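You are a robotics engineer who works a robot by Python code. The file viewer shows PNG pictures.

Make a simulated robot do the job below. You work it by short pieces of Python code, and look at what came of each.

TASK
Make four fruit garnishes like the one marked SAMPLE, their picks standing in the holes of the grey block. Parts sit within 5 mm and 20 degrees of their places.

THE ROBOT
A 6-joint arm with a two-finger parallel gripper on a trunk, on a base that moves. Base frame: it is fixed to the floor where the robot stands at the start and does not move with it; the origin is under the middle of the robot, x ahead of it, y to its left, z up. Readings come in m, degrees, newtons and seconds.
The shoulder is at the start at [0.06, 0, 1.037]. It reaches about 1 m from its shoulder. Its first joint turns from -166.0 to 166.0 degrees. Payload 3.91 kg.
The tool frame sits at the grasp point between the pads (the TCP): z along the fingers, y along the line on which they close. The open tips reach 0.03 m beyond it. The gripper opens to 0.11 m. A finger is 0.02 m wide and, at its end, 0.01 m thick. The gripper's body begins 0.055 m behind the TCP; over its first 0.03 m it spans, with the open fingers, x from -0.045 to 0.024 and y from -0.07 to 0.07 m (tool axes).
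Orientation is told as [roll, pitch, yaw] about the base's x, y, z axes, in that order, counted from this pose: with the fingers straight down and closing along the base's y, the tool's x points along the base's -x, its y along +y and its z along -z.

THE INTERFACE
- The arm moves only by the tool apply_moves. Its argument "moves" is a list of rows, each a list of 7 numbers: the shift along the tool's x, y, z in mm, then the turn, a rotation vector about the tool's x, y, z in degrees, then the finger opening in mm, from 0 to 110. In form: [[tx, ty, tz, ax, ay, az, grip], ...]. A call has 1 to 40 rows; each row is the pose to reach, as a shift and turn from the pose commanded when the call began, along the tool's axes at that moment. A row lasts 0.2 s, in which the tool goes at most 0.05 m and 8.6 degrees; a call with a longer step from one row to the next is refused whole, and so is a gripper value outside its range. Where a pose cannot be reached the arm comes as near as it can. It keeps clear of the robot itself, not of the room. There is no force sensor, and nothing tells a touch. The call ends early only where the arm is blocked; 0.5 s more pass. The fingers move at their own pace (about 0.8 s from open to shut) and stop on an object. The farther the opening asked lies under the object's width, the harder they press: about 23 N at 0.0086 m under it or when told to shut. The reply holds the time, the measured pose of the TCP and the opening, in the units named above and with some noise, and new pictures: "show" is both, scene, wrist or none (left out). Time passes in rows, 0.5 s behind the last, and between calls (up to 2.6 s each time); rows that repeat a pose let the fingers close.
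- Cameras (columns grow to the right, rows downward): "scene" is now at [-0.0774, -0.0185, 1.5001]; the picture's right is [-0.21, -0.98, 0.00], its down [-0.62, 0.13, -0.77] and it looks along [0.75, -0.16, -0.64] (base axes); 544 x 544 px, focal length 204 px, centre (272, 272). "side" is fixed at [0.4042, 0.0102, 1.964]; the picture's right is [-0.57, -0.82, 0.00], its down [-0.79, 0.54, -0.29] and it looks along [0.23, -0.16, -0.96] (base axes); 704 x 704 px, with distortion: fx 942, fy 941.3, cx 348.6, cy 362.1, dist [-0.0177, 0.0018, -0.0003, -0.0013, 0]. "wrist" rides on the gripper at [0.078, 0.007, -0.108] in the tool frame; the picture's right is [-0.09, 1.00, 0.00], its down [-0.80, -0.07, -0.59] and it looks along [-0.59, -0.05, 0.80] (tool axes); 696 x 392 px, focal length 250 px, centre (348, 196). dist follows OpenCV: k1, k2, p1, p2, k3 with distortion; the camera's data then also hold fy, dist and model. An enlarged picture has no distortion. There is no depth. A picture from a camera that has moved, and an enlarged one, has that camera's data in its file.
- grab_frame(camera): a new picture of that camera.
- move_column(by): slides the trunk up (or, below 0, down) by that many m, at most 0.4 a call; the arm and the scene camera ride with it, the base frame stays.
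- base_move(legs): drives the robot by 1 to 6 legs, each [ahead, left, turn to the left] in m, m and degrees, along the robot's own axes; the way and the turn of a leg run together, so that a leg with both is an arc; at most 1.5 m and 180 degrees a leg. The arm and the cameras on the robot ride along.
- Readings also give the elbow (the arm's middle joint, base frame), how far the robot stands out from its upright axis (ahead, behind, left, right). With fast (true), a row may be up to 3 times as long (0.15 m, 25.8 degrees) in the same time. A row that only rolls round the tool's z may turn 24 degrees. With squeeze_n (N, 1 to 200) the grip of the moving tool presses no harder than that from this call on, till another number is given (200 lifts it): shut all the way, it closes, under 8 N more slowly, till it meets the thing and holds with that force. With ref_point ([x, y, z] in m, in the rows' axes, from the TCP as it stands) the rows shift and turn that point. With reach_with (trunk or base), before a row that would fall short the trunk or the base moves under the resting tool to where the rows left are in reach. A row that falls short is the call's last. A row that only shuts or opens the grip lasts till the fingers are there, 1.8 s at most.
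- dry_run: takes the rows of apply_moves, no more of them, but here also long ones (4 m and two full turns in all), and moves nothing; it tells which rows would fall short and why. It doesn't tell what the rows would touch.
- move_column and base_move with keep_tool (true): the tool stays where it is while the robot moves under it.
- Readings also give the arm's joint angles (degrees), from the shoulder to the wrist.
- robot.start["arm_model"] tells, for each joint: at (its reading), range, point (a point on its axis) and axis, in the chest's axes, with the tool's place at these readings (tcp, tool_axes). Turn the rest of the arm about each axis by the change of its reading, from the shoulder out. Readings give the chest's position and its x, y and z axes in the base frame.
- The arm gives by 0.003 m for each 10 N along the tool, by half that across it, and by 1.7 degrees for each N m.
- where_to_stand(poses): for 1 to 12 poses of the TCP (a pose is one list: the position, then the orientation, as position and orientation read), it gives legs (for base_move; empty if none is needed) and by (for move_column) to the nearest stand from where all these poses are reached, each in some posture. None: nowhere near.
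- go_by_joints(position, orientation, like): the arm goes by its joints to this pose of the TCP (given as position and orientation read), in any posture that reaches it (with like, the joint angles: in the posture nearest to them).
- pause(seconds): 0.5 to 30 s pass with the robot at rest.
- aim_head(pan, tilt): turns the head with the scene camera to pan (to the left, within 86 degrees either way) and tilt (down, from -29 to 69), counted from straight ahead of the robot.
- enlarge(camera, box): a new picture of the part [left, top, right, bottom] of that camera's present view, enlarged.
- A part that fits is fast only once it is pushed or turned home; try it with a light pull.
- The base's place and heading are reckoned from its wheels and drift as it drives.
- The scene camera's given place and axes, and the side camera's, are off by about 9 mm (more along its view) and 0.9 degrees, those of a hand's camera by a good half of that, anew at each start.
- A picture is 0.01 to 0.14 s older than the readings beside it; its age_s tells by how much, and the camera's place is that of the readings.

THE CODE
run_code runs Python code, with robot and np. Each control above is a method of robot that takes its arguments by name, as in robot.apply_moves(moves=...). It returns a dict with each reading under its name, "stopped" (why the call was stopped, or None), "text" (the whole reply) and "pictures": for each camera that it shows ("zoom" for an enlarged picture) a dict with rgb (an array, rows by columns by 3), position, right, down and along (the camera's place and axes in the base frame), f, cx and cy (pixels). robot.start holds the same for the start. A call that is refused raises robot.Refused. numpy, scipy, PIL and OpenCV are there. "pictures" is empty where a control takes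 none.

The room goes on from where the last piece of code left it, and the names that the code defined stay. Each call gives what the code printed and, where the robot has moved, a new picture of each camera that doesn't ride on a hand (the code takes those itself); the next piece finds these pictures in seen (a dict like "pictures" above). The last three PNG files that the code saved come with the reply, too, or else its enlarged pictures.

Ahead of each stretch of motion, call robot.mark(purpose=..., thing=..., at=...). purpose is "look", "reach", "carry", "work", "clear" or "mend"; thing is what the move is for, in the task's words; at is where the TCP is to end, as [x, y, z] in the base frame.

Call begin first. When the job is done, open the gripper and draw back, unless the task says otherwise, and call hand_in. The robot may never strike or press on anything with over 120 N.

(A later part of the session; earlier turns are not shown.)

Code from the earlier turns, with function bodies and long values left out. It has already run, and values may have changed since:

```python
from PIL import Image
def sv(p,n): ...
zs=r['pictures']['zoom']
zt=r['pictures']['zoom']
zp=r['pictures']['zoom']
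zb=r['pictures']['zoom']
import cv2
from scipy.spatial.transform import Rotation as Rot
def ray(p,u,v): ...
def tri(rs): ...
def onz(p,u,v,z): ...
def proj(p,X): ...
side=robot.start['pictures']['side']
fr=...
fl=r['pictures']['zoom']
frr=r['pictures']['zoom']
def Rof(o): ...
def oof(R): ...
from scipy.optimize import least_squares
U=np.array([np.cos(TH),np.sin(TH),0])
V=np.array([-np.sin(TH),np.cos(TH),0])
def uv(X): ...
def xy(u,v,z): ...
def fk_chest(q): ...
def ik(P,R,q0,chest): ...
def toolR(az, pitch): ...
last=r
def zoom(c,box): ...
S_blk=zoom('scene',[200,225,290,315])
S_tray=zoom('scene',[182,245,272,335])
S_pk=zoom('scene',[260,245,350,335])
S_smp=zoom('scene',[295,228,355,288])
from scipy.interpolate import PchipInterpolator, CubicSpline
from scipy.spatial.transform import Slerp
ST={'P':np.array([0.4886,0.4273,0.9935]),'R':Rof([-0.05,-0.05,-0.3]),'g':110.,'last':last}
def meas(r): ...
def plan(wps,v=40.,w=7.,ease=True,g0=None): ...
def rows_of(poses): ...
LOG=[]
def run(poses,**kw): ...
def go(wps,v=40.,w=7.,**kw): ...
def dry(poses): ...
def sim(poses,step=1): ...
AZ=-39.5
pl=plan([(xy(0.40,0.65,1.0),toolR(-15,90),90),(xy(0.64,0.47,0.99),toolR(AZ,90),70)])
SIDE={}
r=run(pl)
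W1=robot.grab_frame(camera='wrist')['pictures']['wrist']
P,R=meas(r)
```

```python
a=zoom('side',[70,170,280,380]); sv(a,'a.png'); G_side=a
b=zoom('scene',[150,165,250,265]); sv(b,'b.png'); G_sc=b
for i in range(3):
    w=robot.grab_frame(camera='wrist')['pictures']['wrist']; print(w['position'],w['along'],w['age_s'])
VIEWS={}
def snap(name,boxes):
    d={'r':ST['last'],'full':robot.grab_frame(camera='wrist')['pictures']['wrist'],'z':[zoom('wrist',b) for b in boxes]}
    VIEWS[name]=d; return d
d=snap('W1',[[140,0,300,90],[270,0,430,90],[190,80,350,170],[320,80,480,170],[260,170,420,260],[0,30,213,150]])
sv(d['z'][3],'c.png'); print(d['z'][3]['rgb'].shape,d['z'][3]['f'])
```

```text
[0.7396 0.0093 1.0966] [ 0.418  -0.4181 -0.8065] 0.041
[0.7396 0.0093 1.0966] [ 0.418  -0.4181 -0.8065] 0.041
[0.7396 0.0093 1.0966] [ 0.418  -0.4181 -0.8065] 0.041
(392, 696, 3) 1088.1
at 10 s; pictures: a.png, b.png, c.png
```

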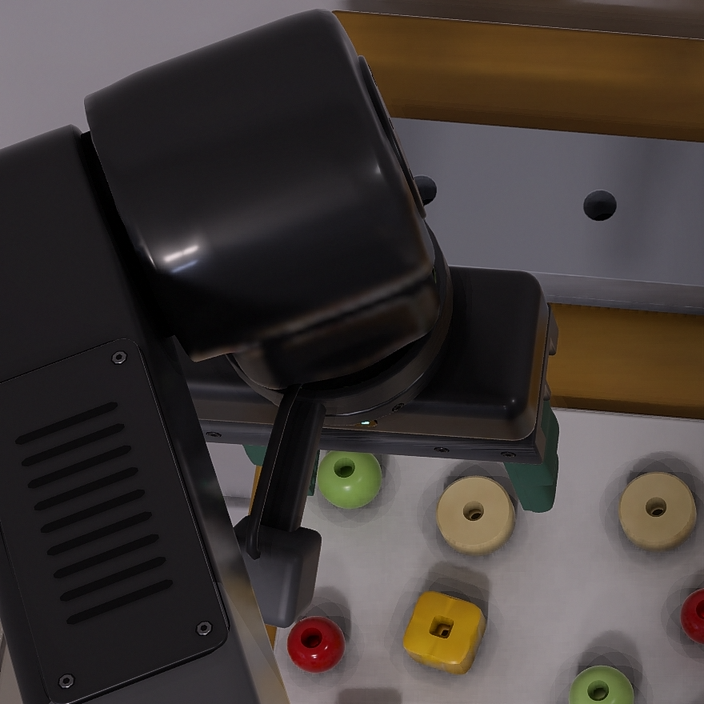

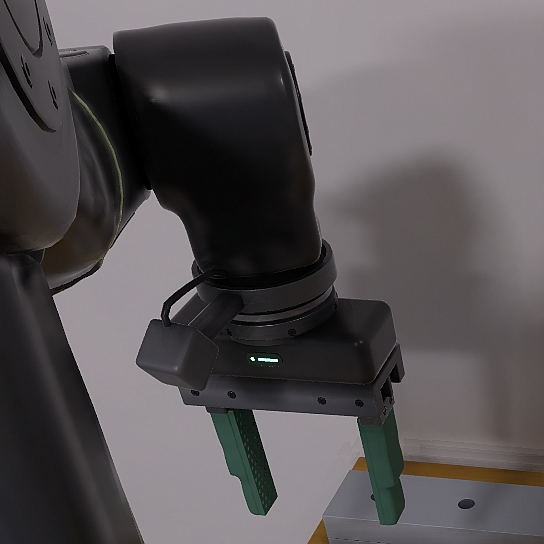

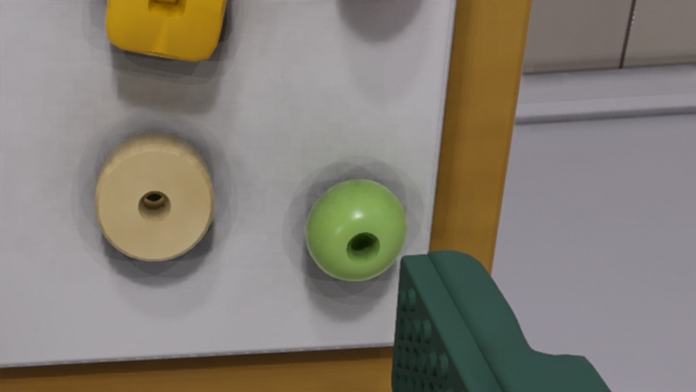

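```python
def resync(k=1.0):
    P,R=meas(ST['last'])
    ST['P']=ST['P']+k*(P-ST['P']); ST['R']=Rot.from_rotvec(k*Rot.from_matrix(R@ST['R'].T).as_rotvec()).as_matrix()@ST['R']
resync(0.8)
robot.mark(purpose='reach',thing='first pick',at=list(xy(0.635,0.32,0.96)))
r=go([(xy(0.635,0.32,0.96),toolR(-42,95),50)])
d=snap('W2',[]); sv(d['full'],'a.png')
P,R=meas(r); W=d['full']; print(R.T@(W['position']-P),R.T@W['right'],R.T@W['along'])
```

```text
t 12.2 rows 5 tcp uvz [0.6353 0.32   0.9604] err mm [0.3 0.  0.4] deg [ 0.5  -0.02  0.16] w 0.0502 q [32.2, 22.2, 0.0, 87.4, 1.2, 75.1, 9.1] chest z 0.9167  
[ 0.0793  0.0077 -0.1071] [-0.0865  0.9963 -0.0003] [-0.5945 -0.0514  0.8024]
at 12 s; pictures: scene, side, a.png
```

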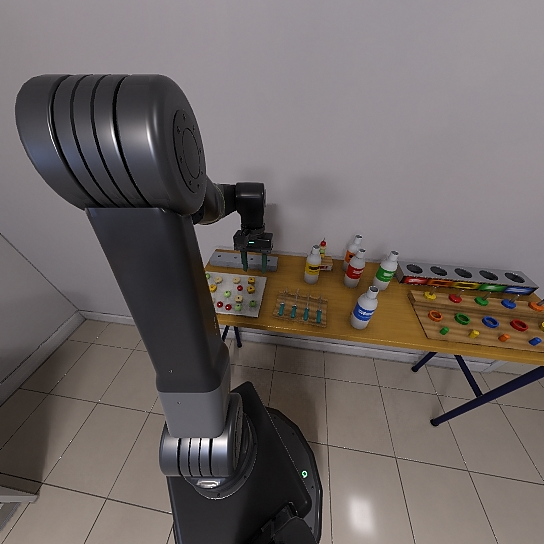

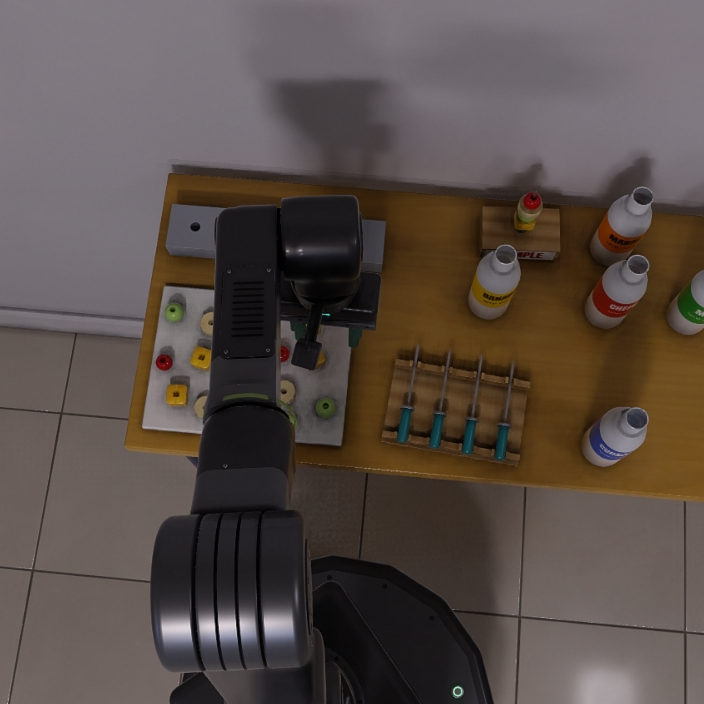

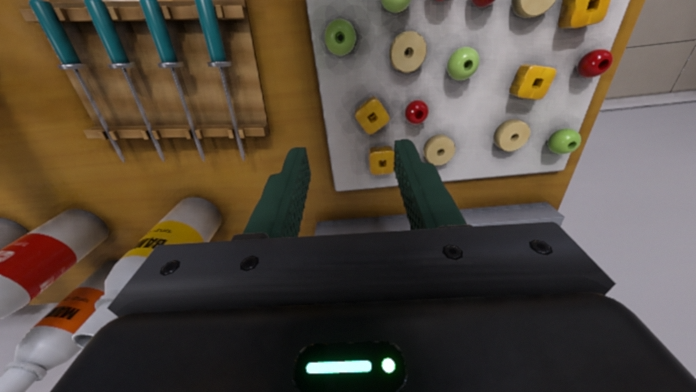

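```python
import time
def mosaic(cols=(0,1,2,3),rws=(0,1,2)):
    img=np.zeros((392*4,696*4,3),np.uint8); p0=None
    for j in rws:
        for i in cols:
            z=zoom('wrist',[174*i,98*j,174*(i+1),98*(j+1)])
            img[392*j:392*(j+1),696*i:696*(i+1)]=z['rgb']
            if p0 is None: p0={k:v for k,v in z.items() if k!='rgb'}; p0['cx']+=696*i; p0['cy']+=392*j
    p0['rgb']=img; return p0
t=time.time(); M2=mosaic(); print(time.time()-t,M2['f'],M2['cx'],M2['cy']); VIEWS['W2']['z']=[M2]
Image.fromarray(M2['rgb'][:800,1100:2500]).save('a.png'); Image.fromarray(M2['rgb'][:800,100:1200]).save('b.png')
G2_side=zoom('side',[270,260,390,380]); G2_sc=zoom('scene',[215,200,295,280]); sv(G2_sc,'c.png')
```

```text
8.66003131866455 1000.6 1392.0 784.0
at 12 s; pictures: a.png, b.png, c.png
```

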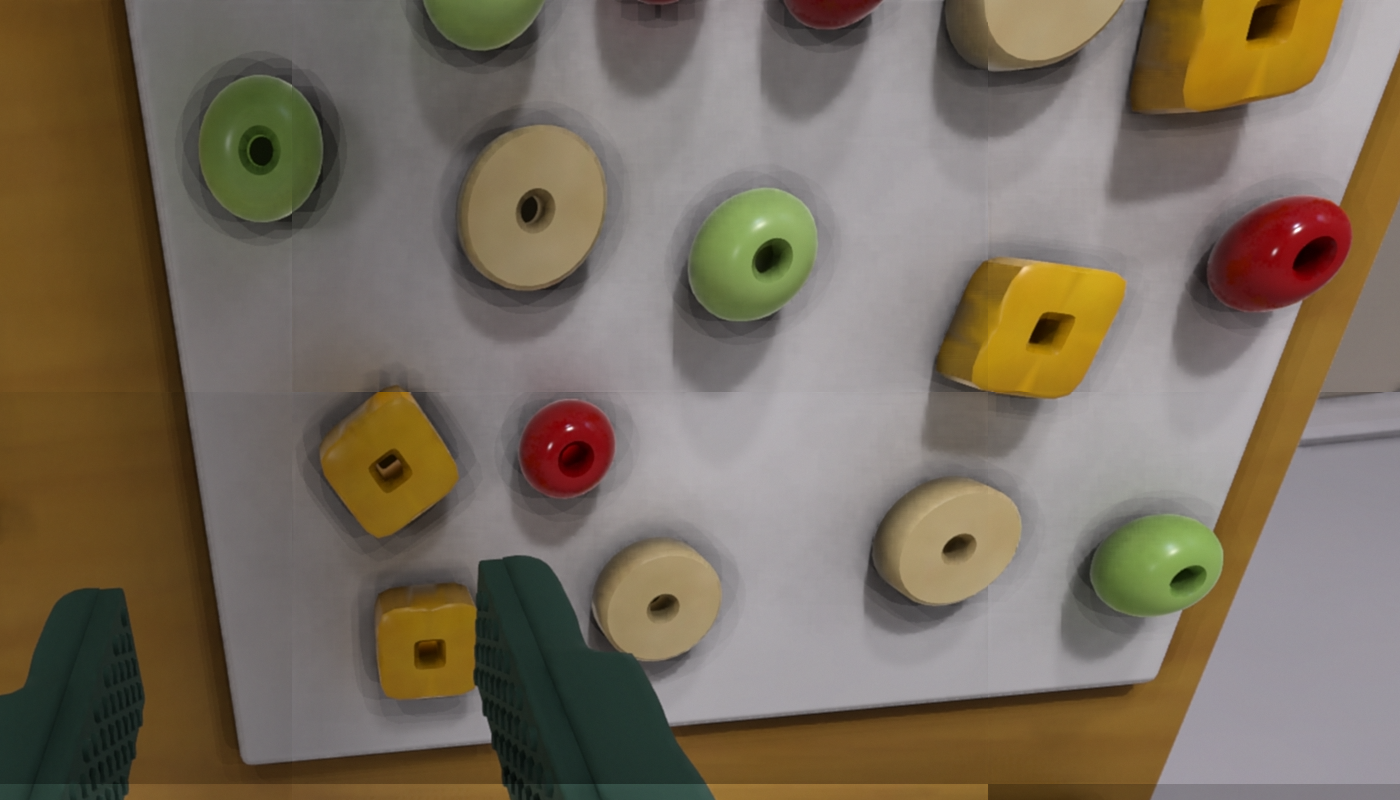

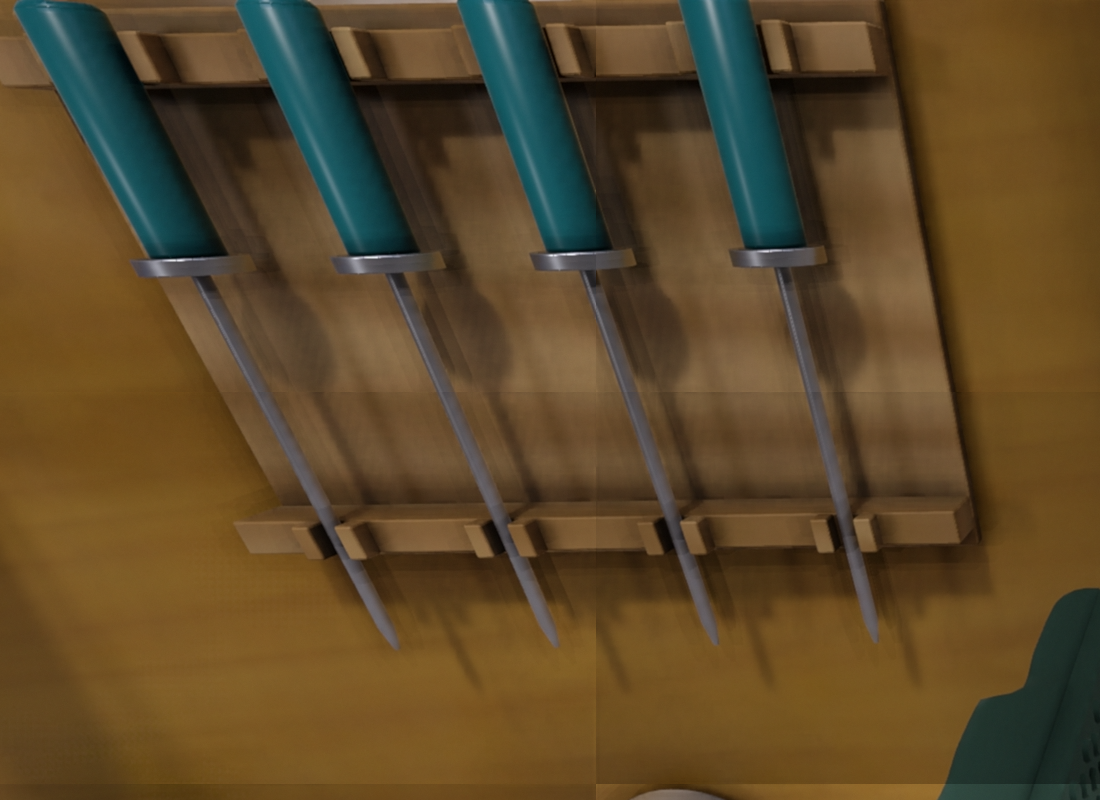

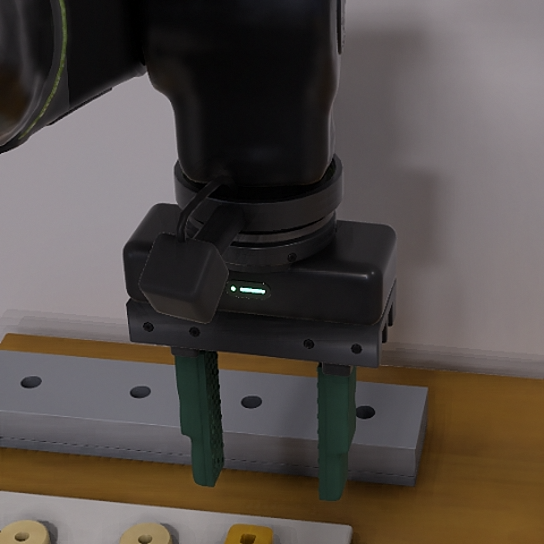

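```python
def rays(p,px):
    px=np.asarray(px,float).reshape(-1,2)
    d=np.c_[(px[:,0]+.5-p['cx'])/p['f'],(px[:,1]+.5-p['cy'])/p['f'],np.ones(len(px))]
    return d/np.linalg.norm(d,axis=1)[:,None]
def camR(p):
    M=np.c_[p['right'],p['down'],p['along']]; u,s,vt=np.linalg.svd(M); return u@vt
def cmask(rgb,k):
    a=cv2.GaussianBlur(rgb,(0,0),0.8).astype(float)+1; R_,G_,B_=a[...,0],a[...,1],a[...,2]
    if k=='g': return (G_/R_>1.08)&(G_/B_>1.28)
    if k=='r': return (R_/G_>2.0)&(R_/B_>1.7)&(G_/B_<1.5)
    if k=='y': return (R_/B_>1.9)&(G_/B_>1.45)&(R_/G_>1.05)
    if k=='b': return (R_/B_>1.24)&(G_/B_>1.09)&(R_/B_<2.6)&(R_/G_>1.02)&(R_/G_<1.45)
    if k=='t': return (G_/R_>1.35)&(B_/R_>1.35)&(B_/G_>0.93)
RAD={'g':.0125,'r':.011,'y':.016,'b':.016,'h':.0065}
def blob(p,X,k,cam=None,tol=1.0,draw=None):
    cam=cam or p
    c=proj(cam,X); dist=(X-cam['position'])@cam['along']
    if dist<=0: return None
    obl=np.linalg.norm(X-cam['position'])/dist
    rp=RAD[k]*p['f']/dist*obl; H,W=p['rgb'].shape[:2]
    if not(0<c[0]<W and 0<c[1]<H): return None
    m=int(rp*(1.6+tol))
    x0,y0,x1,y1=max(0,int(c[0]-m)),max(0,int(c[1]-m)),min(W,int(c[0]+m)),min(H,int(c[1]+m))
    sub=p['rgb'][y0:y1,x0:x1]
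    if k=='h':
        g=cv2.GaussianBlur(sub,(0,0),0.7).astype(float).mean(2); mk=g<0.8*np.median(g)
    else: mk=cmask(sub,k)
    mk=cv2.morphologyEx(mk.astype(np.uint8),cv2.MORPH_OPEN,np.ones((3,3),np.uint8))
    n,lab,st,ce=cv2.connectedComponentsWithStats(mk)
    best=None
    for i in range(1,n):
        if st[i,4]<0.15*np.pi*(rp/obl)**2 or st[i,4]>2*np.pi*rp**2: continue
        dd=np.linalg.norm(ce[i]+[x0,y0]-c)
        if dd<rp*(tol+0.2) and (best is None or dd<best[0]): best=(dd,i)
    if best is None: return None
    i=best[1]; x,y,w,h,_=st[i]
    if x==0 or y==0 or x+w==mk.shape[1] or y+h==mk.shape[0]: return None
    ys,xs=np.nonzero(lab==i); hull=cv2.convexHull(np.c_[xs,ys].astype(np.int32))
    f=np.zeros_like(mk); cv2.fillConvexPoly(f,hull,1); ys,xs=np.nonzero(f)
    d=rays(p,np.c_[xs+x0,ys+y0]); wt=d[:,2]**3 if k!='h' else np.ones(len(d)); 
    if k=='h': m_=rays(p,[[xs.mean()+x0,ys.mean()+y0]])[0]
    else: m_=(d*wt[:,None]).sum(0); m_/=np.linalg.norm(m_)
    ang=np.sqrt((d[:,2]**3).sum()/p['f']**2/np.pi)
    if draw is not None: cv2.polylines(draw,[hull+np.array([x0,y0])],True,(255,0,255),1)
    return m_,ang
PT={n:onz(zt,*a,0.805) for n,a in fr.items()}
for n,a in [('h1',(118.5,284)),('h2',(276,297)),('h3',(433.5,310)),('h4',(592,323))]: PT[n]=onz(zb,*a,0.82)
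def detect(p,cam=None,tol=1.0,names=None,skip=()):
    dr=p['rgb'].copy(); out={}
    for n,X in PT.items():
        if (names and n not in names) or n in skip: continue
        b=blob(p,X,n[0],cam,tol if n[0]!='h' else tol*2,dr)
        if b: out[n]=b
    return out,dr
DET={}
ims=[]
for n in ['hA','hB','tA','tB','tC','tD']:
    o,dr=detect(SIDE[n]); DET['side',n]=o; ims.append(cv2.resize(dr,(460,460),interpolation=cv2.INTER_AREA))
    print(n,{k:round(v[1]*np.linalg.norm(PT[k]-side['position'])*2000,1) for k,v in o.items()})
Image.fromarray(np.vstack([np.hstack(ims[:3]),np.hstack(ims[3:])])).save('a.png')
o,dr=detect(M2); DET['W2',0]=o; Image.fromarray(dr[:800,1100:2500]).save('b.png'); print({k:round(v[1]*np.linalg.norm(PT[k]-M2['position'])*2000,1) for k,v in o.items()})
ims=[]
for i,z in enumerate(VIEWS['W1']['z']):
    o,dr=detect(z); DET['W1',i]=o; ims.append(dr); print(i,{k:round(v[1]*np.linalg.norm(PT[k]-z['position'])*2000,1) for k,v in o.items()})
Image.fromarray(np.vstack([np.hstack(ims[0:2]),np.hstack(ims[2:4]),np.hstack(ims[4:6])])).save('c.png')
```

```text
hA {'h1': np.float64(12.6), 'h2': np.float64(12.7)}
hB {'h3': np.float64(12.7), 'h4': np.float64(12.8)}
tA {'g1': np.float64(24.4), 'b1': np.float64(31.1), 'r1': np.float64(21.2), 'y2': np.float64(30.8)}
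tB {'b2': np.float64(31.2), 'y1': np.float64(30.5), 'r2': np.float64(21.3), 'y3': np.float64(30.6), 'b3': np.float64(30.9)}
tC {'r1': np.float64(21.2), 'y2': np.float64(30.8), 'y4': np.float64(30.4), 'b4': np.float64(31.1), 'r3': np.float64(21.1)}
tD {'r2': np.float64(21.2), 'y3': np.float64(30.6), 'b3': np.float64(30.9), 'r4': np.float64(20.9), 'g3': np.float64(23.8), 'g4': np.float64(24.1)}
{'b2': np.float64(34.1), 'y1': np.float64(34.1), 'y3': np.float64(34.4)}
0 {}
1 {}
2 {'b2': np.float64(34.1)}
3 {'g1': np.float64(27.6), 'b1': np.float64(34.3)}
4 {'h1': np.float64(12.4), 'h2': np.float64(12.7)}
5 {}
at 12 s; pictures: a.png, b.png, c.png
```

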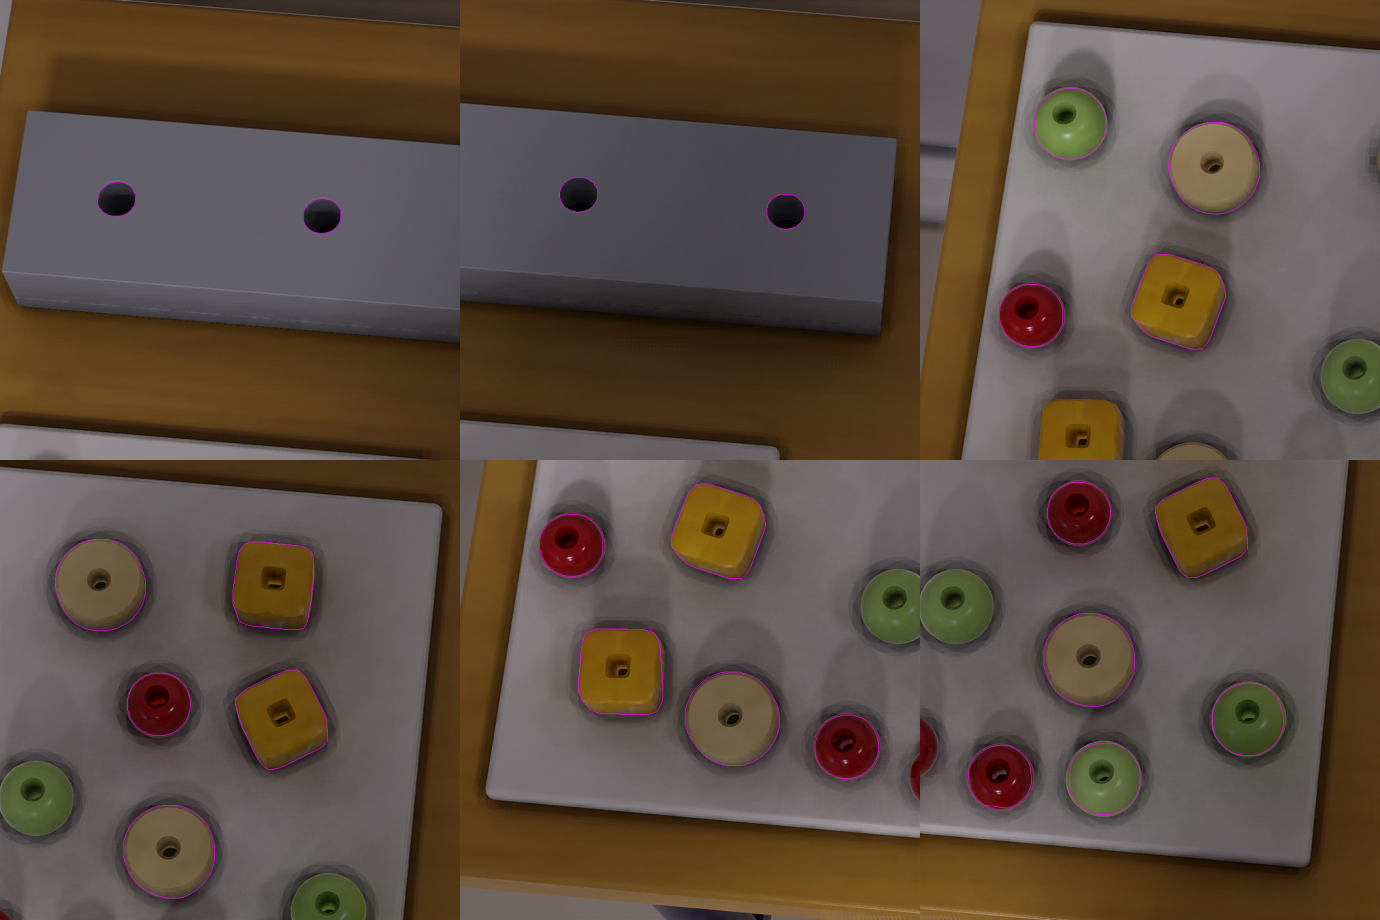

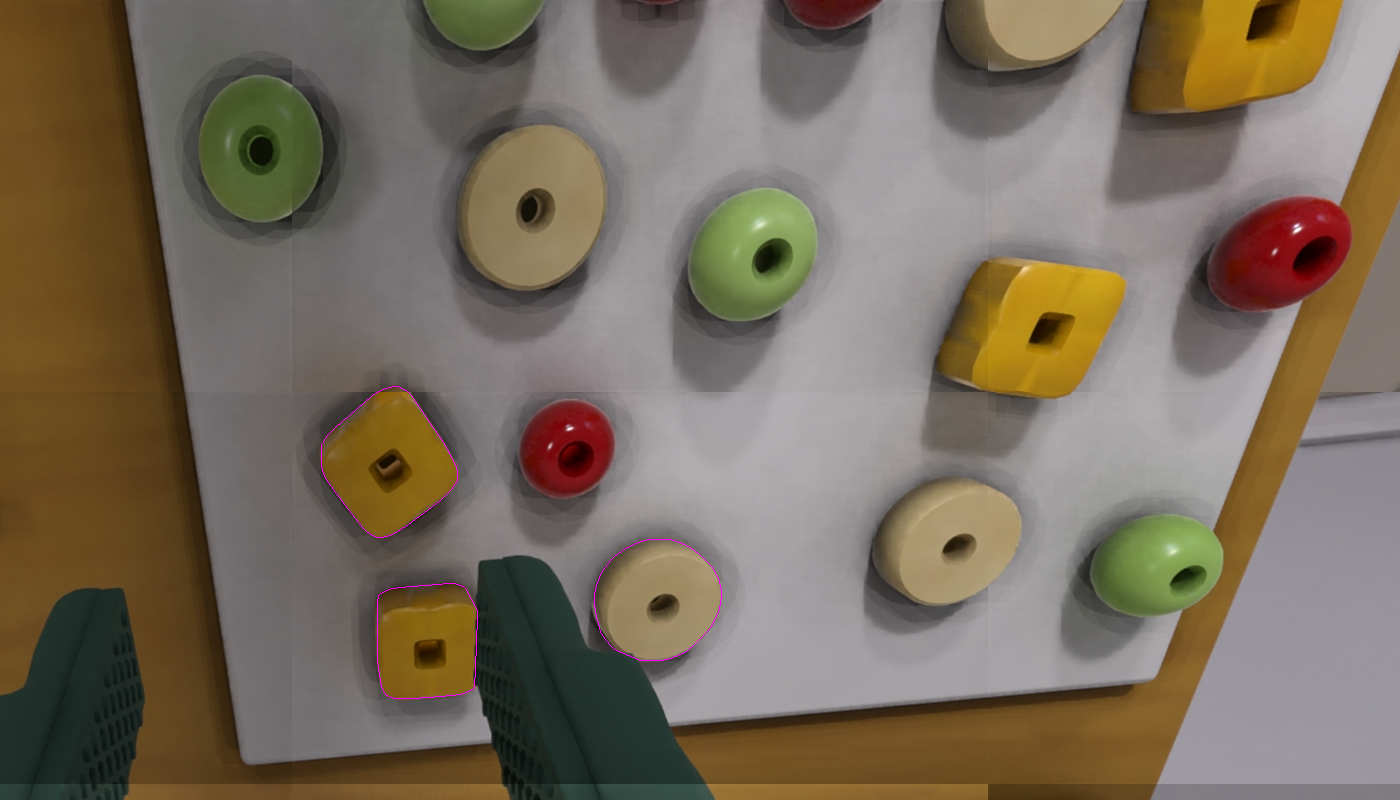

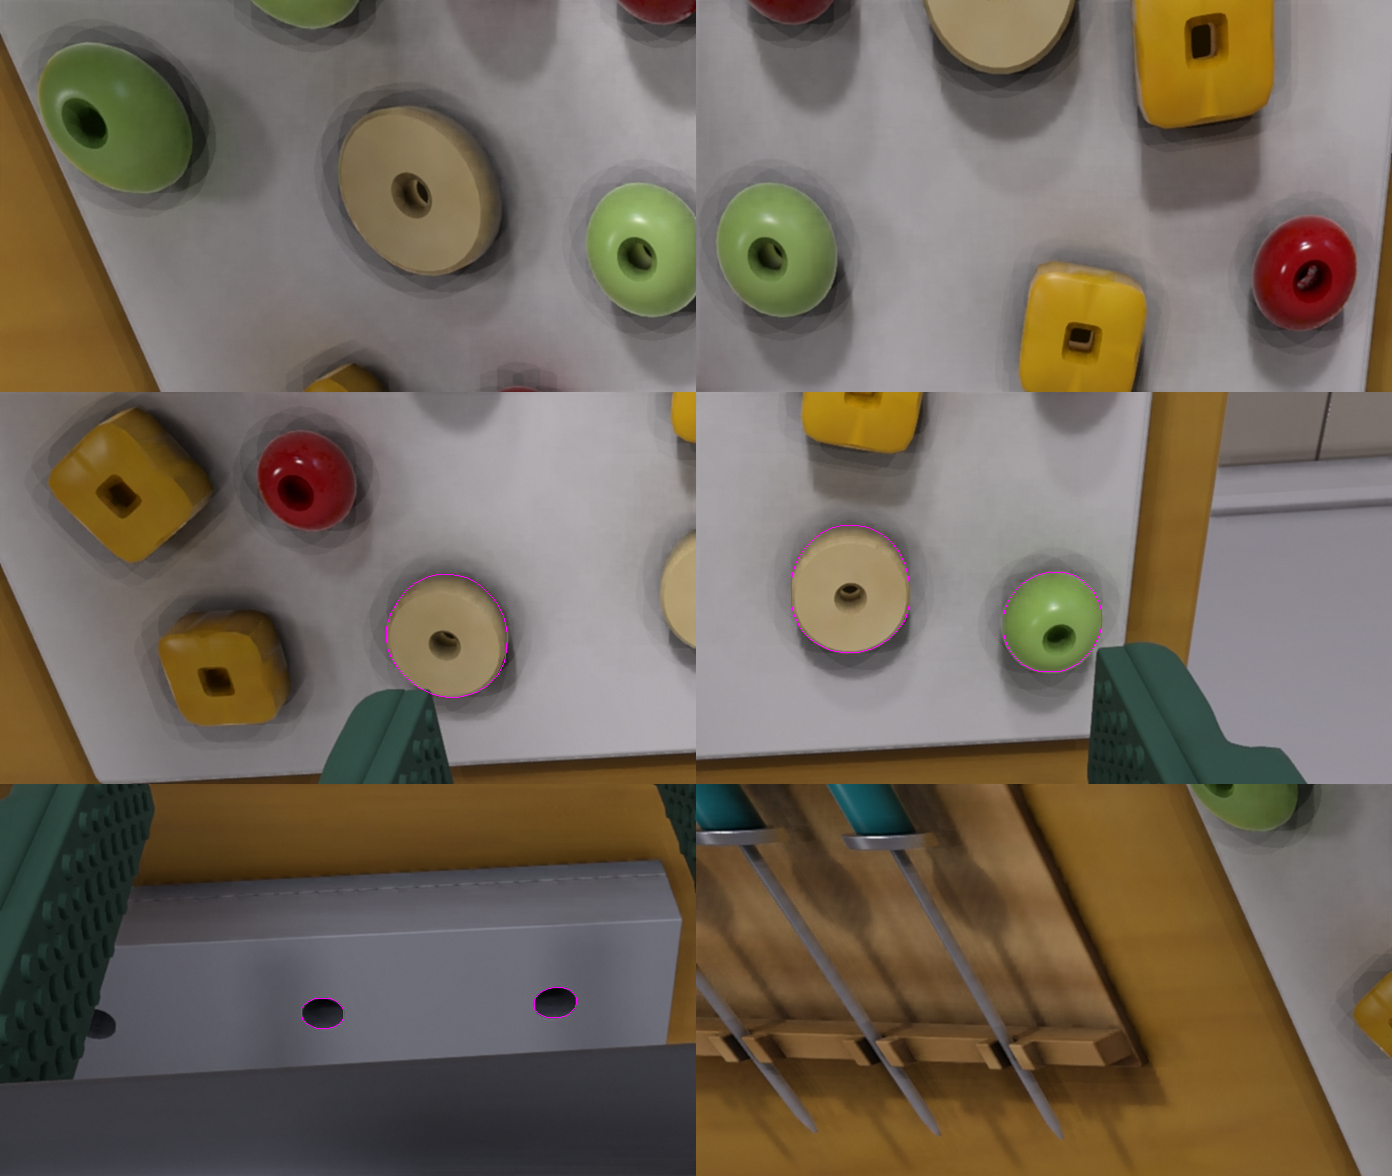

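```python
psi=np.radians(5.09); pit=np.radians(36.573)
RM0=np.c_[[-np.sin(psi),np.cos(psi),0],[-np.cos(pit)*np.cos(psi),-np.cos(pit)*np.sin(psi),-np.sin(pit)],[-np.sin(pit)*np.cos(psi),-np.sin(pit)*np.sin(psi),np.cos(pit)]]
TM0=np.array([0.0783,0.0070,-0.1077])
def tool_of(p):
    R=camR(p)@RM0.T; return p['position']-R@TM0,R
CAL={'wrist':np.zeros(6),'side':np.zeros(6),'scene':np.zeros(6)}
def fix(p,kind,extra=None):
    d=CAL[kind]+(0 if extra is None else extra); Rc=camR(p); q=dict(p); q['position']=p['position']+Rc@d[:3]
    Rn=Rc@Rot.from_rotvec(d[3:]).as_matrix(); q['right'],q['down'],q['along']=Rn.T; return q
for n in PT: PT[n]=PT[n]+ (side['position']-PT[n])*0.022/1.16
CAMS={'side':('side',SIDE['hA']),'W1':('wrist',VIEWS['W1']['z'][0]),'W2':('wrist',M2),'sc1':('scene',S_blk)}
IMGS={'side':[SIDE[n] for n in ['hA','hB','tA','tB','tC','tD']]+[zt],'W1':VIEWS['W1']['z'],'W2':[M2],'sc1':[S_blk,S_tray,S_pk]}
SKIP={'W2':('y1',),'W1':('h3',)}
OBS={}
def redetect(v,tol=1.0,save=None):
    ims=[];res={}
    for p in IMGS[v]:
        o,dr=detect(p,fix(p,CAMS[v][0]),tol,skip=SKIP.get(v,())); ims.append(dr)
        for k,b in o.items():
            if k not in res or p['f']>res[k][2]*0.9: res[k]=(b[0],b[1],p['f'])
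    OBS[v]=res
    print(v,{k:round(float(b[1]*np.linalg.norm(PT[k]-fix(CAMS[v][1],CAMS[v][0])['position'])*2000),1) for k,b in res.items()})
    return ims
for v in CAMS: redetect(v,1.5)
# fingertip corners seen by the wrist camera (camera-frame ray, tool point)
def r1(p,u,v): return rays(p,[[u-.5,v-.5]])[0]
FT=[(r1(fl,440.5,93),[.01,-.055,.03]),(r1(fl,467.5,175),[-.01,-.055,.03]),(r1(frr,220.5,64),[.01,.055,.03]),(r1(frr,205.5,152),[-.01,.055,.03]),
    (r1(M2,1100+123,588.5),[.01,-.025,.03]),(r1(M2,1100+479.5,561),[.01,.025,.03]),(r1(VIEWS['W1']['z'][3],401.5,256),[.01,.035,.03])]
VX={}
def BA(verbose=True,ftw=0.0004):
    names=sorted({k for v in OBS for k in OBS[v]}); views=list(OBS); wv=[v for v in views if CAMS[v][0]!='side']
    def unpack(x):
        return {'wrist':x[:6],'side':x[6:12],'scene':x[12:18]},x[18:21],dict(zip(wv,x[21:21+6*len(wv)].reshape(-1,6))),dict(zip(names,x[21+6*len(wv):].reshape(-1,3)))
    Rs={v:camR(CAMS[v][1]) for v in views}
    def f(x,rep=False):
        c,fo,vx,pt=unpack(x); res=[]
        for v in views:
            d=c[CAMS[v][0]]+vx.get(v,0); o=CAMS[v][1]['position']+Rs[v]@d[:3]; R=Rs[v]@Rot.from_rotvec(d[3:]).as_matrix()
            ks=list(OBS[v]); 
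            if not ks: continue
            X=(np.array([pt[k] for k in ks])-o)@R; m=np.array([OBS[v][k][0] for k in ks])
            e=np.cross(X,m); sg={'wrist':.0002,'side':.0002,'scene':.0004}[CAMS[v][0]]
            res.append(e.ravel()/sg)
            if rep: print(v,'rms mm',round(1000*np.sqrt((e**2).sum(1).mean()),2),'worst',ks[np.argmax((e**2).sum(1))],round(1000*np.sqrt((e**2).sum(1).max()),2),'vx',(vx[v]*[1000,1000,1000,57.3,57.3,57.3]).round(2) if v in vx else '')
        d=c['wrist']; o=TM0+RM0@d[:3]; R=RM0@Rot.from_rotvec(d[3:]).as_matrix()
        e=np.array([np.cross((np.array(X)+[np.sign(X[0])*fo[0],np.sign(X[1])*fo[1],fo[2]]-o)@R,m) for m,X in FT]); res.append(e.ravel()/ftw)
        if rep: print('ft mm',(np.linalg.norm(e,axis=1)*1000).round(2),'fo',fo*1000)
        res.append(fo/0.0005)
        res+= [c['wrist']/np.r_[[.005]*3,[.01]*3],c['side']/np.r_[[.015]*3,[.02]*3],c['scene']/np.r_[[.012]*3,[.016]*3]]
        for v in wv: res.append(vx[v]/(np.r_[[.0002]*3,[.0006]*3] if CAMS[v][0]=='wrist' else np.r_[[.001]*3,[.002]*3]))
        for k in 'gbryh':
            zz=np.array([pt[n][2] for n in names if n[0]==k]); 
            if len(zz)>1: res.append((zz-zz.mean())/0.0003)
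        return np.concatenate(res)
    x0=np.r_[CAL['wrist'],CAL['side'],CAL['scene'],np.zeros(3),np.concatenate([VX.get(v,np.zeros(6)) for v in wv]),np.concatenate([PT[n] for n in names])]
    s=least_squares(f,x0,loss='soft_l1',f_scale=2.0,x_scale=0.001)
    c,fo,vx,pt=unpack(s.x); CAL.update(c); VX.update(vx); PT.update(pt)
    if verbose:
        f(s.x,True); sd=np.sqrt(np.diag(np.linalg.inv(s.jac.T@s.jac)))
        for k in c: print(k,(c[k]*[1000,1000,1000,57.3,57.3,57.3]).round(2))
        print('sd wrist',(sd[:6]*[1000,1000,1000,57.3,57.3,57.3]).round(2),'sd pt',(sd[21+6*len(wv):].reshape(-1,3).mean(0)*1000).round(2))
BA()
for v in CAMS: redetect(v,0.6)
BA()
for n in sorted(PT): print(n,uv(PT[n]))
```

```text
side {'h1': 12.3, 'h2': 12.4, 'h3': 12.5, 'h4': 12.5, 'g1': 23.9, 'b1': 30.5, 'r1': 20.8, 'y2': 30.2, 'b2': 30.6, 'y1': 29.9, 'r2': 20.8, 'y3': 30.0, 'b3': 30.3, 'y4': 29.8, 'b4': 30.5, 'r3': 20.7, 'r4': 20.5, 'g3': 23.3, 'g4': 23.6, 'g2': 23.5}
W1 {'b3': 31.4, 'r1': 21.6, 'g2': 25.3, 'b2': 31.8, 'y1': 32.4, 'r2': 21.9, 'y3': 31.7, 'g1': 25.6, 'b1': 31.8, 'h1': 11.6, 'h2': 11.6}
W2 {'g1': 25.0, 'b1': 30.8, 'b2': 31.6, 'y2': 30.8, 'r2': 21.7, 'y3': 31.6, 'g2': 25.1, 'b3': 31.3, 'h2': 21.4, 'h3': 5.6}
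sc1 {'g1': 24.7, 'b1': 30.1, 'b2': 30.5, 'y1': 30.8, 'y2': 31.7, 'r2': 21.2, 'y3': 31.4, 'g2': 24.4, 'b3': 31.1, 'b4': 31.3, 'r3': 21.3, 'r4': 21.3, 'g3': 24.3, 'g4': 24.4, 'h1': 10.7, 'h2': 10.6, 'h3': 10.6, 'h4': 11.2, 'r1': 21.1, 'y4': 31.6}
side rms mm 0.32 worst h3 1.15 vx 
W1 rms mm 0.37 worst h2 0.87 vx [-0.21 -0.01 -0.23 -0.02 -0.05  0.02]
W2 rms mm 7.09 worst h3 17.8 vx [ 0.2   0.02  0.22  0.02  0.05 -0.01]
sc1 rms mm 0.33 worst h3 1.02 vx [-0.08 -0.09  0.08 -0.    0.01  0.  ]
ft mm [0.21 0.3  0.22 0.15 0.1  0.22 0.12] fo [-0.4174  0.7055 -0.0773]
wrist [-2.3   2.7   6.79 -0.41  0.17 -0.1 ]
side [-31.65   4.66  -4.86  -0.17   1.35   0.95]
scene [-13.84 -14.76  13.51  -0.03   0.76   0.17]
sd wrist [0.43 0.79 1.4  0.26 0.14 0.12] sd pt [0.78 0.77 1.64]
side {'h1': 12.2, 'h2': 12.3, 'h3': 12.4, 'h4': 12.4, 'g1': 23.6, 'b1': 30.2, 'r1': 20.5, 'y2': 29.9, 'b2': 30.3, 'y1': 29.6, 'r2': 20.5, 'y3': 29.7, 'b3': 30.1, 'y4': 29.5, 'b4': 30.2, 'r3': 20.4, 'r4': 20.3, 'g3': 23.1, 'g4': 23.3, 'g2': 23.2}
W1 {'b3': 29.6, 'g4': 23.6, 'r1': 20.2, 'g2': 23.4, 'b2': 29.7, 'y1': 30.2, 'r2': 20.3, 'y3': 29.6, 'g1': 23.7, 'b1': 29.7, 'h1': 10.9, 'h2': 10.9}
W2 {'g1': 23.6, 'b1': 29.3, 'b2': 29.5, 'r1': 20.1, 'y2': 29.3, 'r2': 20.0, 'y3': 29.1, 'g2': 23.3, 'b3': 29.5, 'g4': 23.5}
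sc1 {'g1': 23.7, 'b1': 29.0, 'b2': 29.3, 'y1': 29.6, 'y2': 30.5, 'r2': 20.3, 'y3': 30.2, 'g2': 23.4, 'b3': 30.0, 'b4': 30.2, 'r3': 20.4, 'r4': 20.5, 'g3': 23.3, 'g4': 23.3, 'h1': 10.2, 'h2': 10.3, 'h3': 10.3, 'h4': 10.8, 'r1': 20.4, 'y4': 30.5}
side rms mm 0.05 worst y1 0.11 vx 
W1 rms mm 0.15 worst y3 0.34 vx [ 0.02 -0.1  -0.01  0.01  0.01 -0.02]
W2 rms mm 0.13 worst y3 0.27 vx [-0.02  0.09  0.   -0.01 -0.01  0.03]
sc1 rms mm 0.14 worst b2 0.27 vx [-0.03 -0.08  0.1   0.   -0.    0.  ]
ft mm [0.2  0.31 0.21 0.12 0.1  0.17 0.09] fo [-0.4011  0.7711 -0.0746]
wrist [-2.74  2.8   6.55 -0.38  0.32 -0.09]
side [ 4.56 -0.21  4.32 -0.42 -0.46  0.9 ]
scene [ -5.02 -12.84  19.1    0.06  -0.     0.21]
sd wrist [0.34 0.7  1.42 0.22 0.11 0.11] sd pt [0.71 0.68 1.57]
b1 [0.6686 0.4735 0.8362]
b2 [0.675  0.4053 0.8362]
b3 [0.5865 0.3743 0.8365]
b4 [0.5604 0.4682 0.8363]
g1 [0.6791 0.5219 0.8406]
g2 [0.6    0.4184 0.8405]
g3 [0.5472 0.3656 0.8405]
g4 [0.5696 0.3218 0.8403]
h1 [0.7922 0.5067 0.8518]
h2 [0.7908 0.4374 0.8518]
h3 [0.7895 0.3681 0.8518]
h4 [0.7881 0.2988 0.8518]
r1 [0.6134 0.5266 0.8394]
r2 [0.6345 0.382  0.8393]
r3 [0.5531 0.4302 0.8394]
r4 [0.5456 0.3988 0.8394]
y1 [0.678  0.3483 0.8381]
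y2 [0.6218 0.4795 0.838 ]
y3 [0.6328 0.3417 0.8381]
y4 [0.5728 0.5054 0.838 ]
at 12 s; pictures: none, as the robot has not moved
```

```python
fs=fix(zp,'side'); fw=fix(M2,'wrist',VX['W2'])
tips_s=[(201,96),(331,119),(462,141),(594,164)]; col_s=[(154,366),(287,389),(421,413),(556,436)]
tips_w=[(977,643),(817,646),(657,648),(498,651)]; col_w=[(879,257.5),(683.5,261),(489,264),(294,267)]
PK=[]
for i in range(4):
    T,e1=tri([ray(fs,*tips_s[i]),ray(fw,*tips_w[i])]); C,e2=tri([ray(fs,*col_s[i]),ray(fw,*col_w[i])])
    d=(T-C)/np.linalg.norm(T-C); PK.append((T,C,d)); print(i,uv(T),uv(C),np.linalg.norm(T-C).round(4),'az',np.degrees(np.arctan2(d[1],d[0])).round(2),'el',np.degrees(np.arcsin(d[2])).round(2),round(e1[0]*1e3,2),round(e2[0]*1e3,2))
fsc=fix(S_pk,'scene',VX['sc1']); fzs=fix(zs,'side')
BT,e=tri([ray(fzs,210,492),ray(fsc,340,12)]); print('bottle top',uv(BT),e)
print('rack floor corner',*tri([ray(fs,104,196),ray(fw,1079,541)]), 'rail top corner',*tri([ray(fs,107,160),ray(fw,1058,545)]))
sv(S_smp,'a.png'); sv(SIDE['pA'],'b.png')
```

```text
0 [0.6598 0.2129 0.841 ] [0.5756 0.2223 0.8411] 0.0847 az -45.81 el -0.06 0.06 0.14
1 [0.6554 0.1737 0.8414] [0.5714 0.1829 0.8413] 0.0845 az -45.75 el 0.02 0.2 0.09
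2 [0.6511 0.1343 0.8413] [0.567  0.1433 0.8409] 0.0846 az -45.63 el 0.27 0.05 0.08
3 [0.6469 0.0947 0.841 ] [0.5628 0.1037 0.8408] 0.0846 az -45.6 el 0.12 0.18 0.08
bottle top [0.73   0.1265 0.9742] [np.float64(0.00029426725780805043), np.float64(0.00029426725780828407)]
rack floor corner [ 0.6442 -0.2201  0.8242] [np.float64(0.005535056486596731), np.float64(0.005535056486596737)] rail top corner [ 0.6451 -0.2209  0.8401] [np.float64(0.00024201430221606446), np.float64(0.00024201430221603673)]
at 12 s; pictures: a.png, b.png
```

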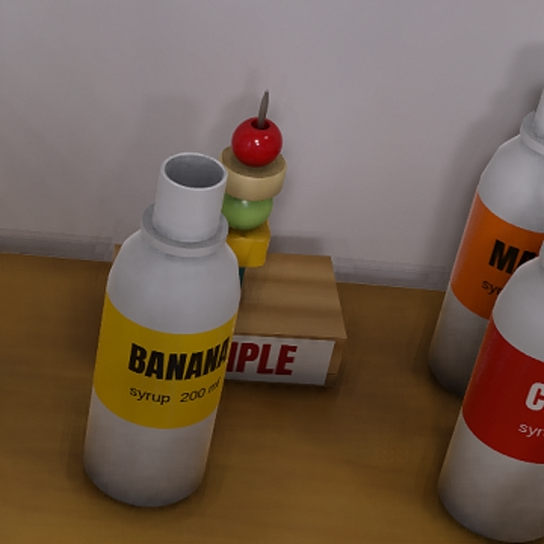

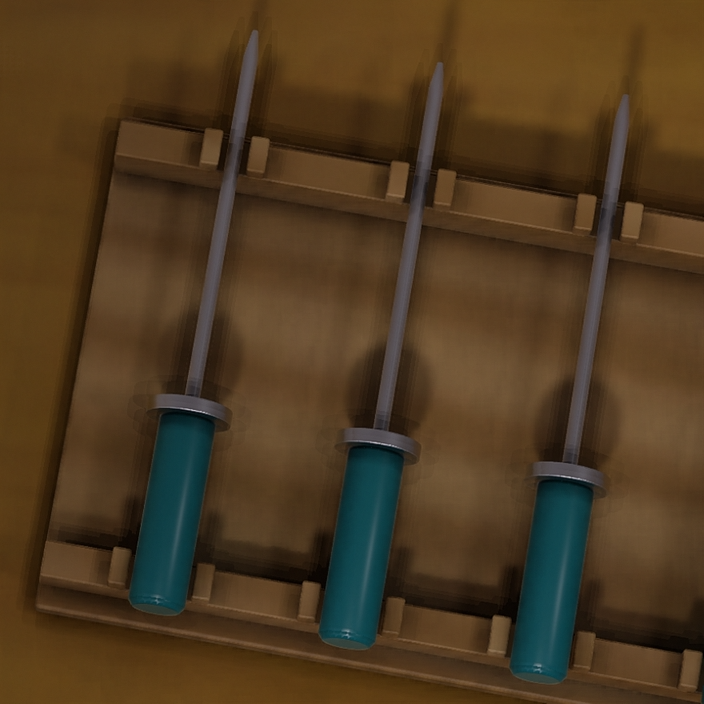

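```python
def boxpts(x,y,z,st=0.008):
    g=[np.linspace(a,b,max(2,int(np.ceil(abs(b-a)/st))+1)) for a,b in (x,y,z)]
    P=np.array(np.meshgrid(*g,indexing='ij')); m=np.zeros(P.shape[1:],bool); m[[0,-1]]=1;m[:,[0,-1]]=1;m[:,:,[0,-1]]=1
    return P[:,m].T
def cylpts(r,z0,z1): return np.array([[r*np.cos(a),r*np.sin(a),z] for a in np.linspace(0,2*np.pi,28,endpoint=False) for z in np.linspace(z0,z1,14)])
BODY=np.vstack([boxpts((-.045,.026),(-.074,.074),(-.112,-.055)),cylpts(.043,-.112,-.247)])
CAMB=TM0+boxpts((-.018,.018),(-.018,.018),(-.028,.006))@RM0.T
def handpts(g):
    w=g/2000; f=[]
    for s in(-1,1):
        f+=[boxpts((-.01,.01),(s*w,s*(w+.010)),(.005,.03),.004),boxpts((-.01,.01),(s*w,s*(w+.015)),(-.055,.005),.006)]
    return np.vstack(f)
def sd_cyl(X,c,r,z0,z1):
    a=np.hypot(X[:,0]-c[0],X[:,1]-c[1])-r; b=np.maximum(z0-X[:,2],X[:,2]-z1)
    return np.hypot(np.maximum(a,0),np.maximum(b,0))+np.minimum(np.maximum(a,b),0)
BOT={'ban':BT.copy()}
fside=fix(side,'side')
for n,a in [('cherry',(636,266)),('orange',(643,197)),('blue',(636,418))]: BOT[n]=onz(fside,*a,BT[2])
STAND={}; GONE=set(); HT={'g':.0108,'r':.0097,'y':.0085,'b':.0065}; RR={'g':.012,'r':.0105,'y':.0165,'b':.015}
def env(X,skip=()):
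    out={}
    for n,c in BOT.items(): out[n]=min(sd_cyl(X,c,.0135,0,c[2]).min(),sd_cyl(X,c,.018,0,c[2]-.022).min(),sd_cyl(X,c,.026,0,c[2]-.04).min())
    out['table']=X[:,2].min()-0.823; out['wall']=0.885-(X@U).max()
    hc=(PT['h2']+PT['h3'])/2; q=np.abs(np.c_[(X-hc)@U,(X-hc)@V,X[:,2]-hc[2]+.05])-[.033,.142,.05]
    out['block']=(np.linalg.norm(np.maximum(q,0),axis=1)+np.minimum(q.max(1),0)).min()
    for n,c in PT.items():
        if n[0] in HT and n not in GONE and n not in skip: out[n]=sd_cyl(X,c,RR[n[0]],0,c[2]+HT[n[0]]).min()
    for n,(c,ztop) in STAND.items():
        if n not in skip: out['pick'+n]=min(sd_cyl(X,c,.003,0,c[2]).min(),sd_cyl(X,c,.018,0,ztop).min())
    return out
def check(poses,held=None,skip=(),show=4,sub=2):
    worst={}; q=np.array(ST['last']['joint angles'],float); ch=np.array(ST['last']['chest position']); Q=[q]
    prev=(ST['P'],ST['R'],ST['g'])
    for i,(P,R,g) in enumerate(poses):
        q,e=ik(P,R,q,ch); Q.append(q)
        if e>1: print('IK fail',i,e)
        pts=fk_chest(q)[2]+ch; wr=pts[5]; fa=wr-pts[4]; fa/=np.linalg.norm(fa)
        Rq=fk_chest(np.r_[q[:6],0])[1]; side_=Rq[:,1]
        arm=np.vstack([wr+side_*0.066-fa*t+np.array(np.meshgrid([-1,1],[-1,1],[-1,1])).reshape(3,-1).T@np.array([side_*.03,fa*.036,np.cross(fa,side_)*.038]) for t in np.linspace(0,.25,14)])
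        for k in range(1,sub+1):
            t=k/sub; Pk=prev[0]+t*(P-prev[0]); Rk=prev[1]@Rot.from_rotvec(t*Rot.from_matrix(prev[1].T@R).as_rotvec()).as_matrix()
            parts={'body':Pk+BODY@Rk.T,'cam':Pk+CAMB@Rk.T,'fing':Pk+handpts(g)@Rk.T}
            if k==sub: parts['arm']=arm
            if held is not None: parts['held']=Pk+held@Rk.T
            for pn,X in parts.items():
                for n,dv in env(X,skip).items():
                    if dv<worst.get((pn,n),(9,))[0]: worst[pn,n]=(dv,i)
        prev=(P,R,g)
    Q=np.array(Q)
    print('clear:',[(k,round(float(v[0])*1000,1),v[1]) for k,v in sorted(worst.items(),key=lambda a:a[1][0])[:show]])
    print('q end',Q[-1].round(0),'max step',np.abs(np.diff(Q,axis=0)).max(0).round(1),'min|j6|',np.abs(Q[:,5]).min().round(0))
ALPHA=36; GZ=0.0225
def pickpose(i,back=0.,off=0.0195):
    T,C,d=PK[i]; az=np.degrees(np.arctan2(d[1],d[0])); R=toolR(az,90+ALPHA)
    return C-d*off-R[:,2]*(GZ+back),R
for v in ('W1','W2'):
    P,R=tool_of(VIEWS[v]['full']); Pm,Rm=meas(VIEWS[v]['r']); print(uv(P),uv(Pm),oof(R),oof(Rm))
P,R=tool_of(M2); print('cmd err',uv(P-ST['P'])*1000,uv(np.degrees(Rot.from_matrix(R@ST['R'].T).as_rotvec())))
pl=plan([(*pickpose(0,0.05),24)]); check(pl); dry(pl)
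check(plan([(*pickpose(2,0.05),24),(*pickpose(2,0.0),24)]))
```

```text
[0.6424 0.4701 0.9884] [0.6427 0.4706 0.9882] [ -0.2714   0.3567 -39.5057] [ -0.3   0.3 -39.5]
[0.6345 0.321  0.96  ] [0.6353 0.32   0.9604] [  0.5229   4.932  -41.6744] [  0.5   5.  -41.8]
cmd err [-0.5206  0.9795  0.0079] [ 0.5178 -0.0892  0.2803]
clear: [(('body', 'ban'), 23.9, 5), (('fing', 'table'), 46.7, 5), (('fing', 'g4'), 57.4, 3), (('fing', 'y3'), 59.6, 2)]
q end [46. 38.  0. 81.  0. 97.  0.] max step [2.9 3.5 0.  1.4 0.8 4.6 2.3] min|j6| 75.0
every row is in reach
clear: [(('fing', 'table'), 5.9, 8), (('body', 'ban'), 16.0, 7), (('arm', 'ban'), 25.3, 7), (('body', 'table'), 54.1, 8)]
q end [55. 41.  0. 86. -5. 89. -7.] max step [5.9 3.1 0.  4.5 1.4 4.8 5.2] min|j6| 75.0
at 12 s; pictures: scene, side
```

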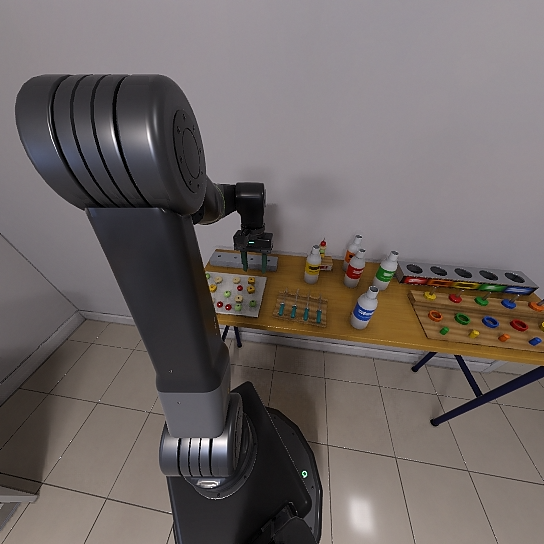

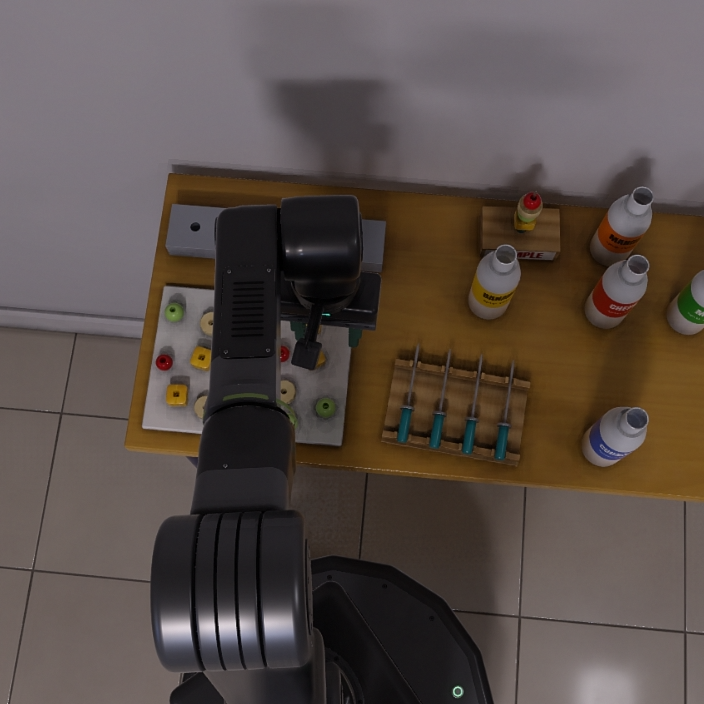

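```python
def state():
    w=robot.grab_frame(camera='wrist')['pictures']['wrist']; P,R=tool_of(w)
    print(' cam-tool',uv(P),'err mm',(uv(P-ST['P'])*1000).round(2),'deg',uv(np.degrees(Rot.from_matrix(R@ST['R'].T).as_rotvec())).round(2))
    ST['w']=w; ST['Pm'],ST['Rm']=P,R; return P,R
robot.mark(purpose='reach',thing='first pick',at=list(pickpose(0)[0]))
r=go([(*pickpose(0,0.04),24)],v=30,w=6)
state()
M3=mosaic(); Image.fromarray(cv2.resize(M3['rgb'][:1176],(1392,588),interpolation=cv2.INTER_AREA)).save('a.png')
Image.fromarray(M3['rgb'][200:1000,900:1900]).save('b.png')
```

```text
t 14.8 rows 7 tcp uvz [0.5926 0.2208 0.8899] err mm [-0.2  0.5 -1.8] deg [ 0.39 -0.14  0.02] w 0.0243 q [45.6, 38.5, 0.0, 82.3, 0.2, 95.0, -0.3] chest z 0.917  
 cam-tool [0.5933 0.2203 0.8893] err mm [ 0.5  -0.06 -2.41] deg [0.35 0.02 0.07]
at 15 s; pictures: scene, side, a.png, b.png
```

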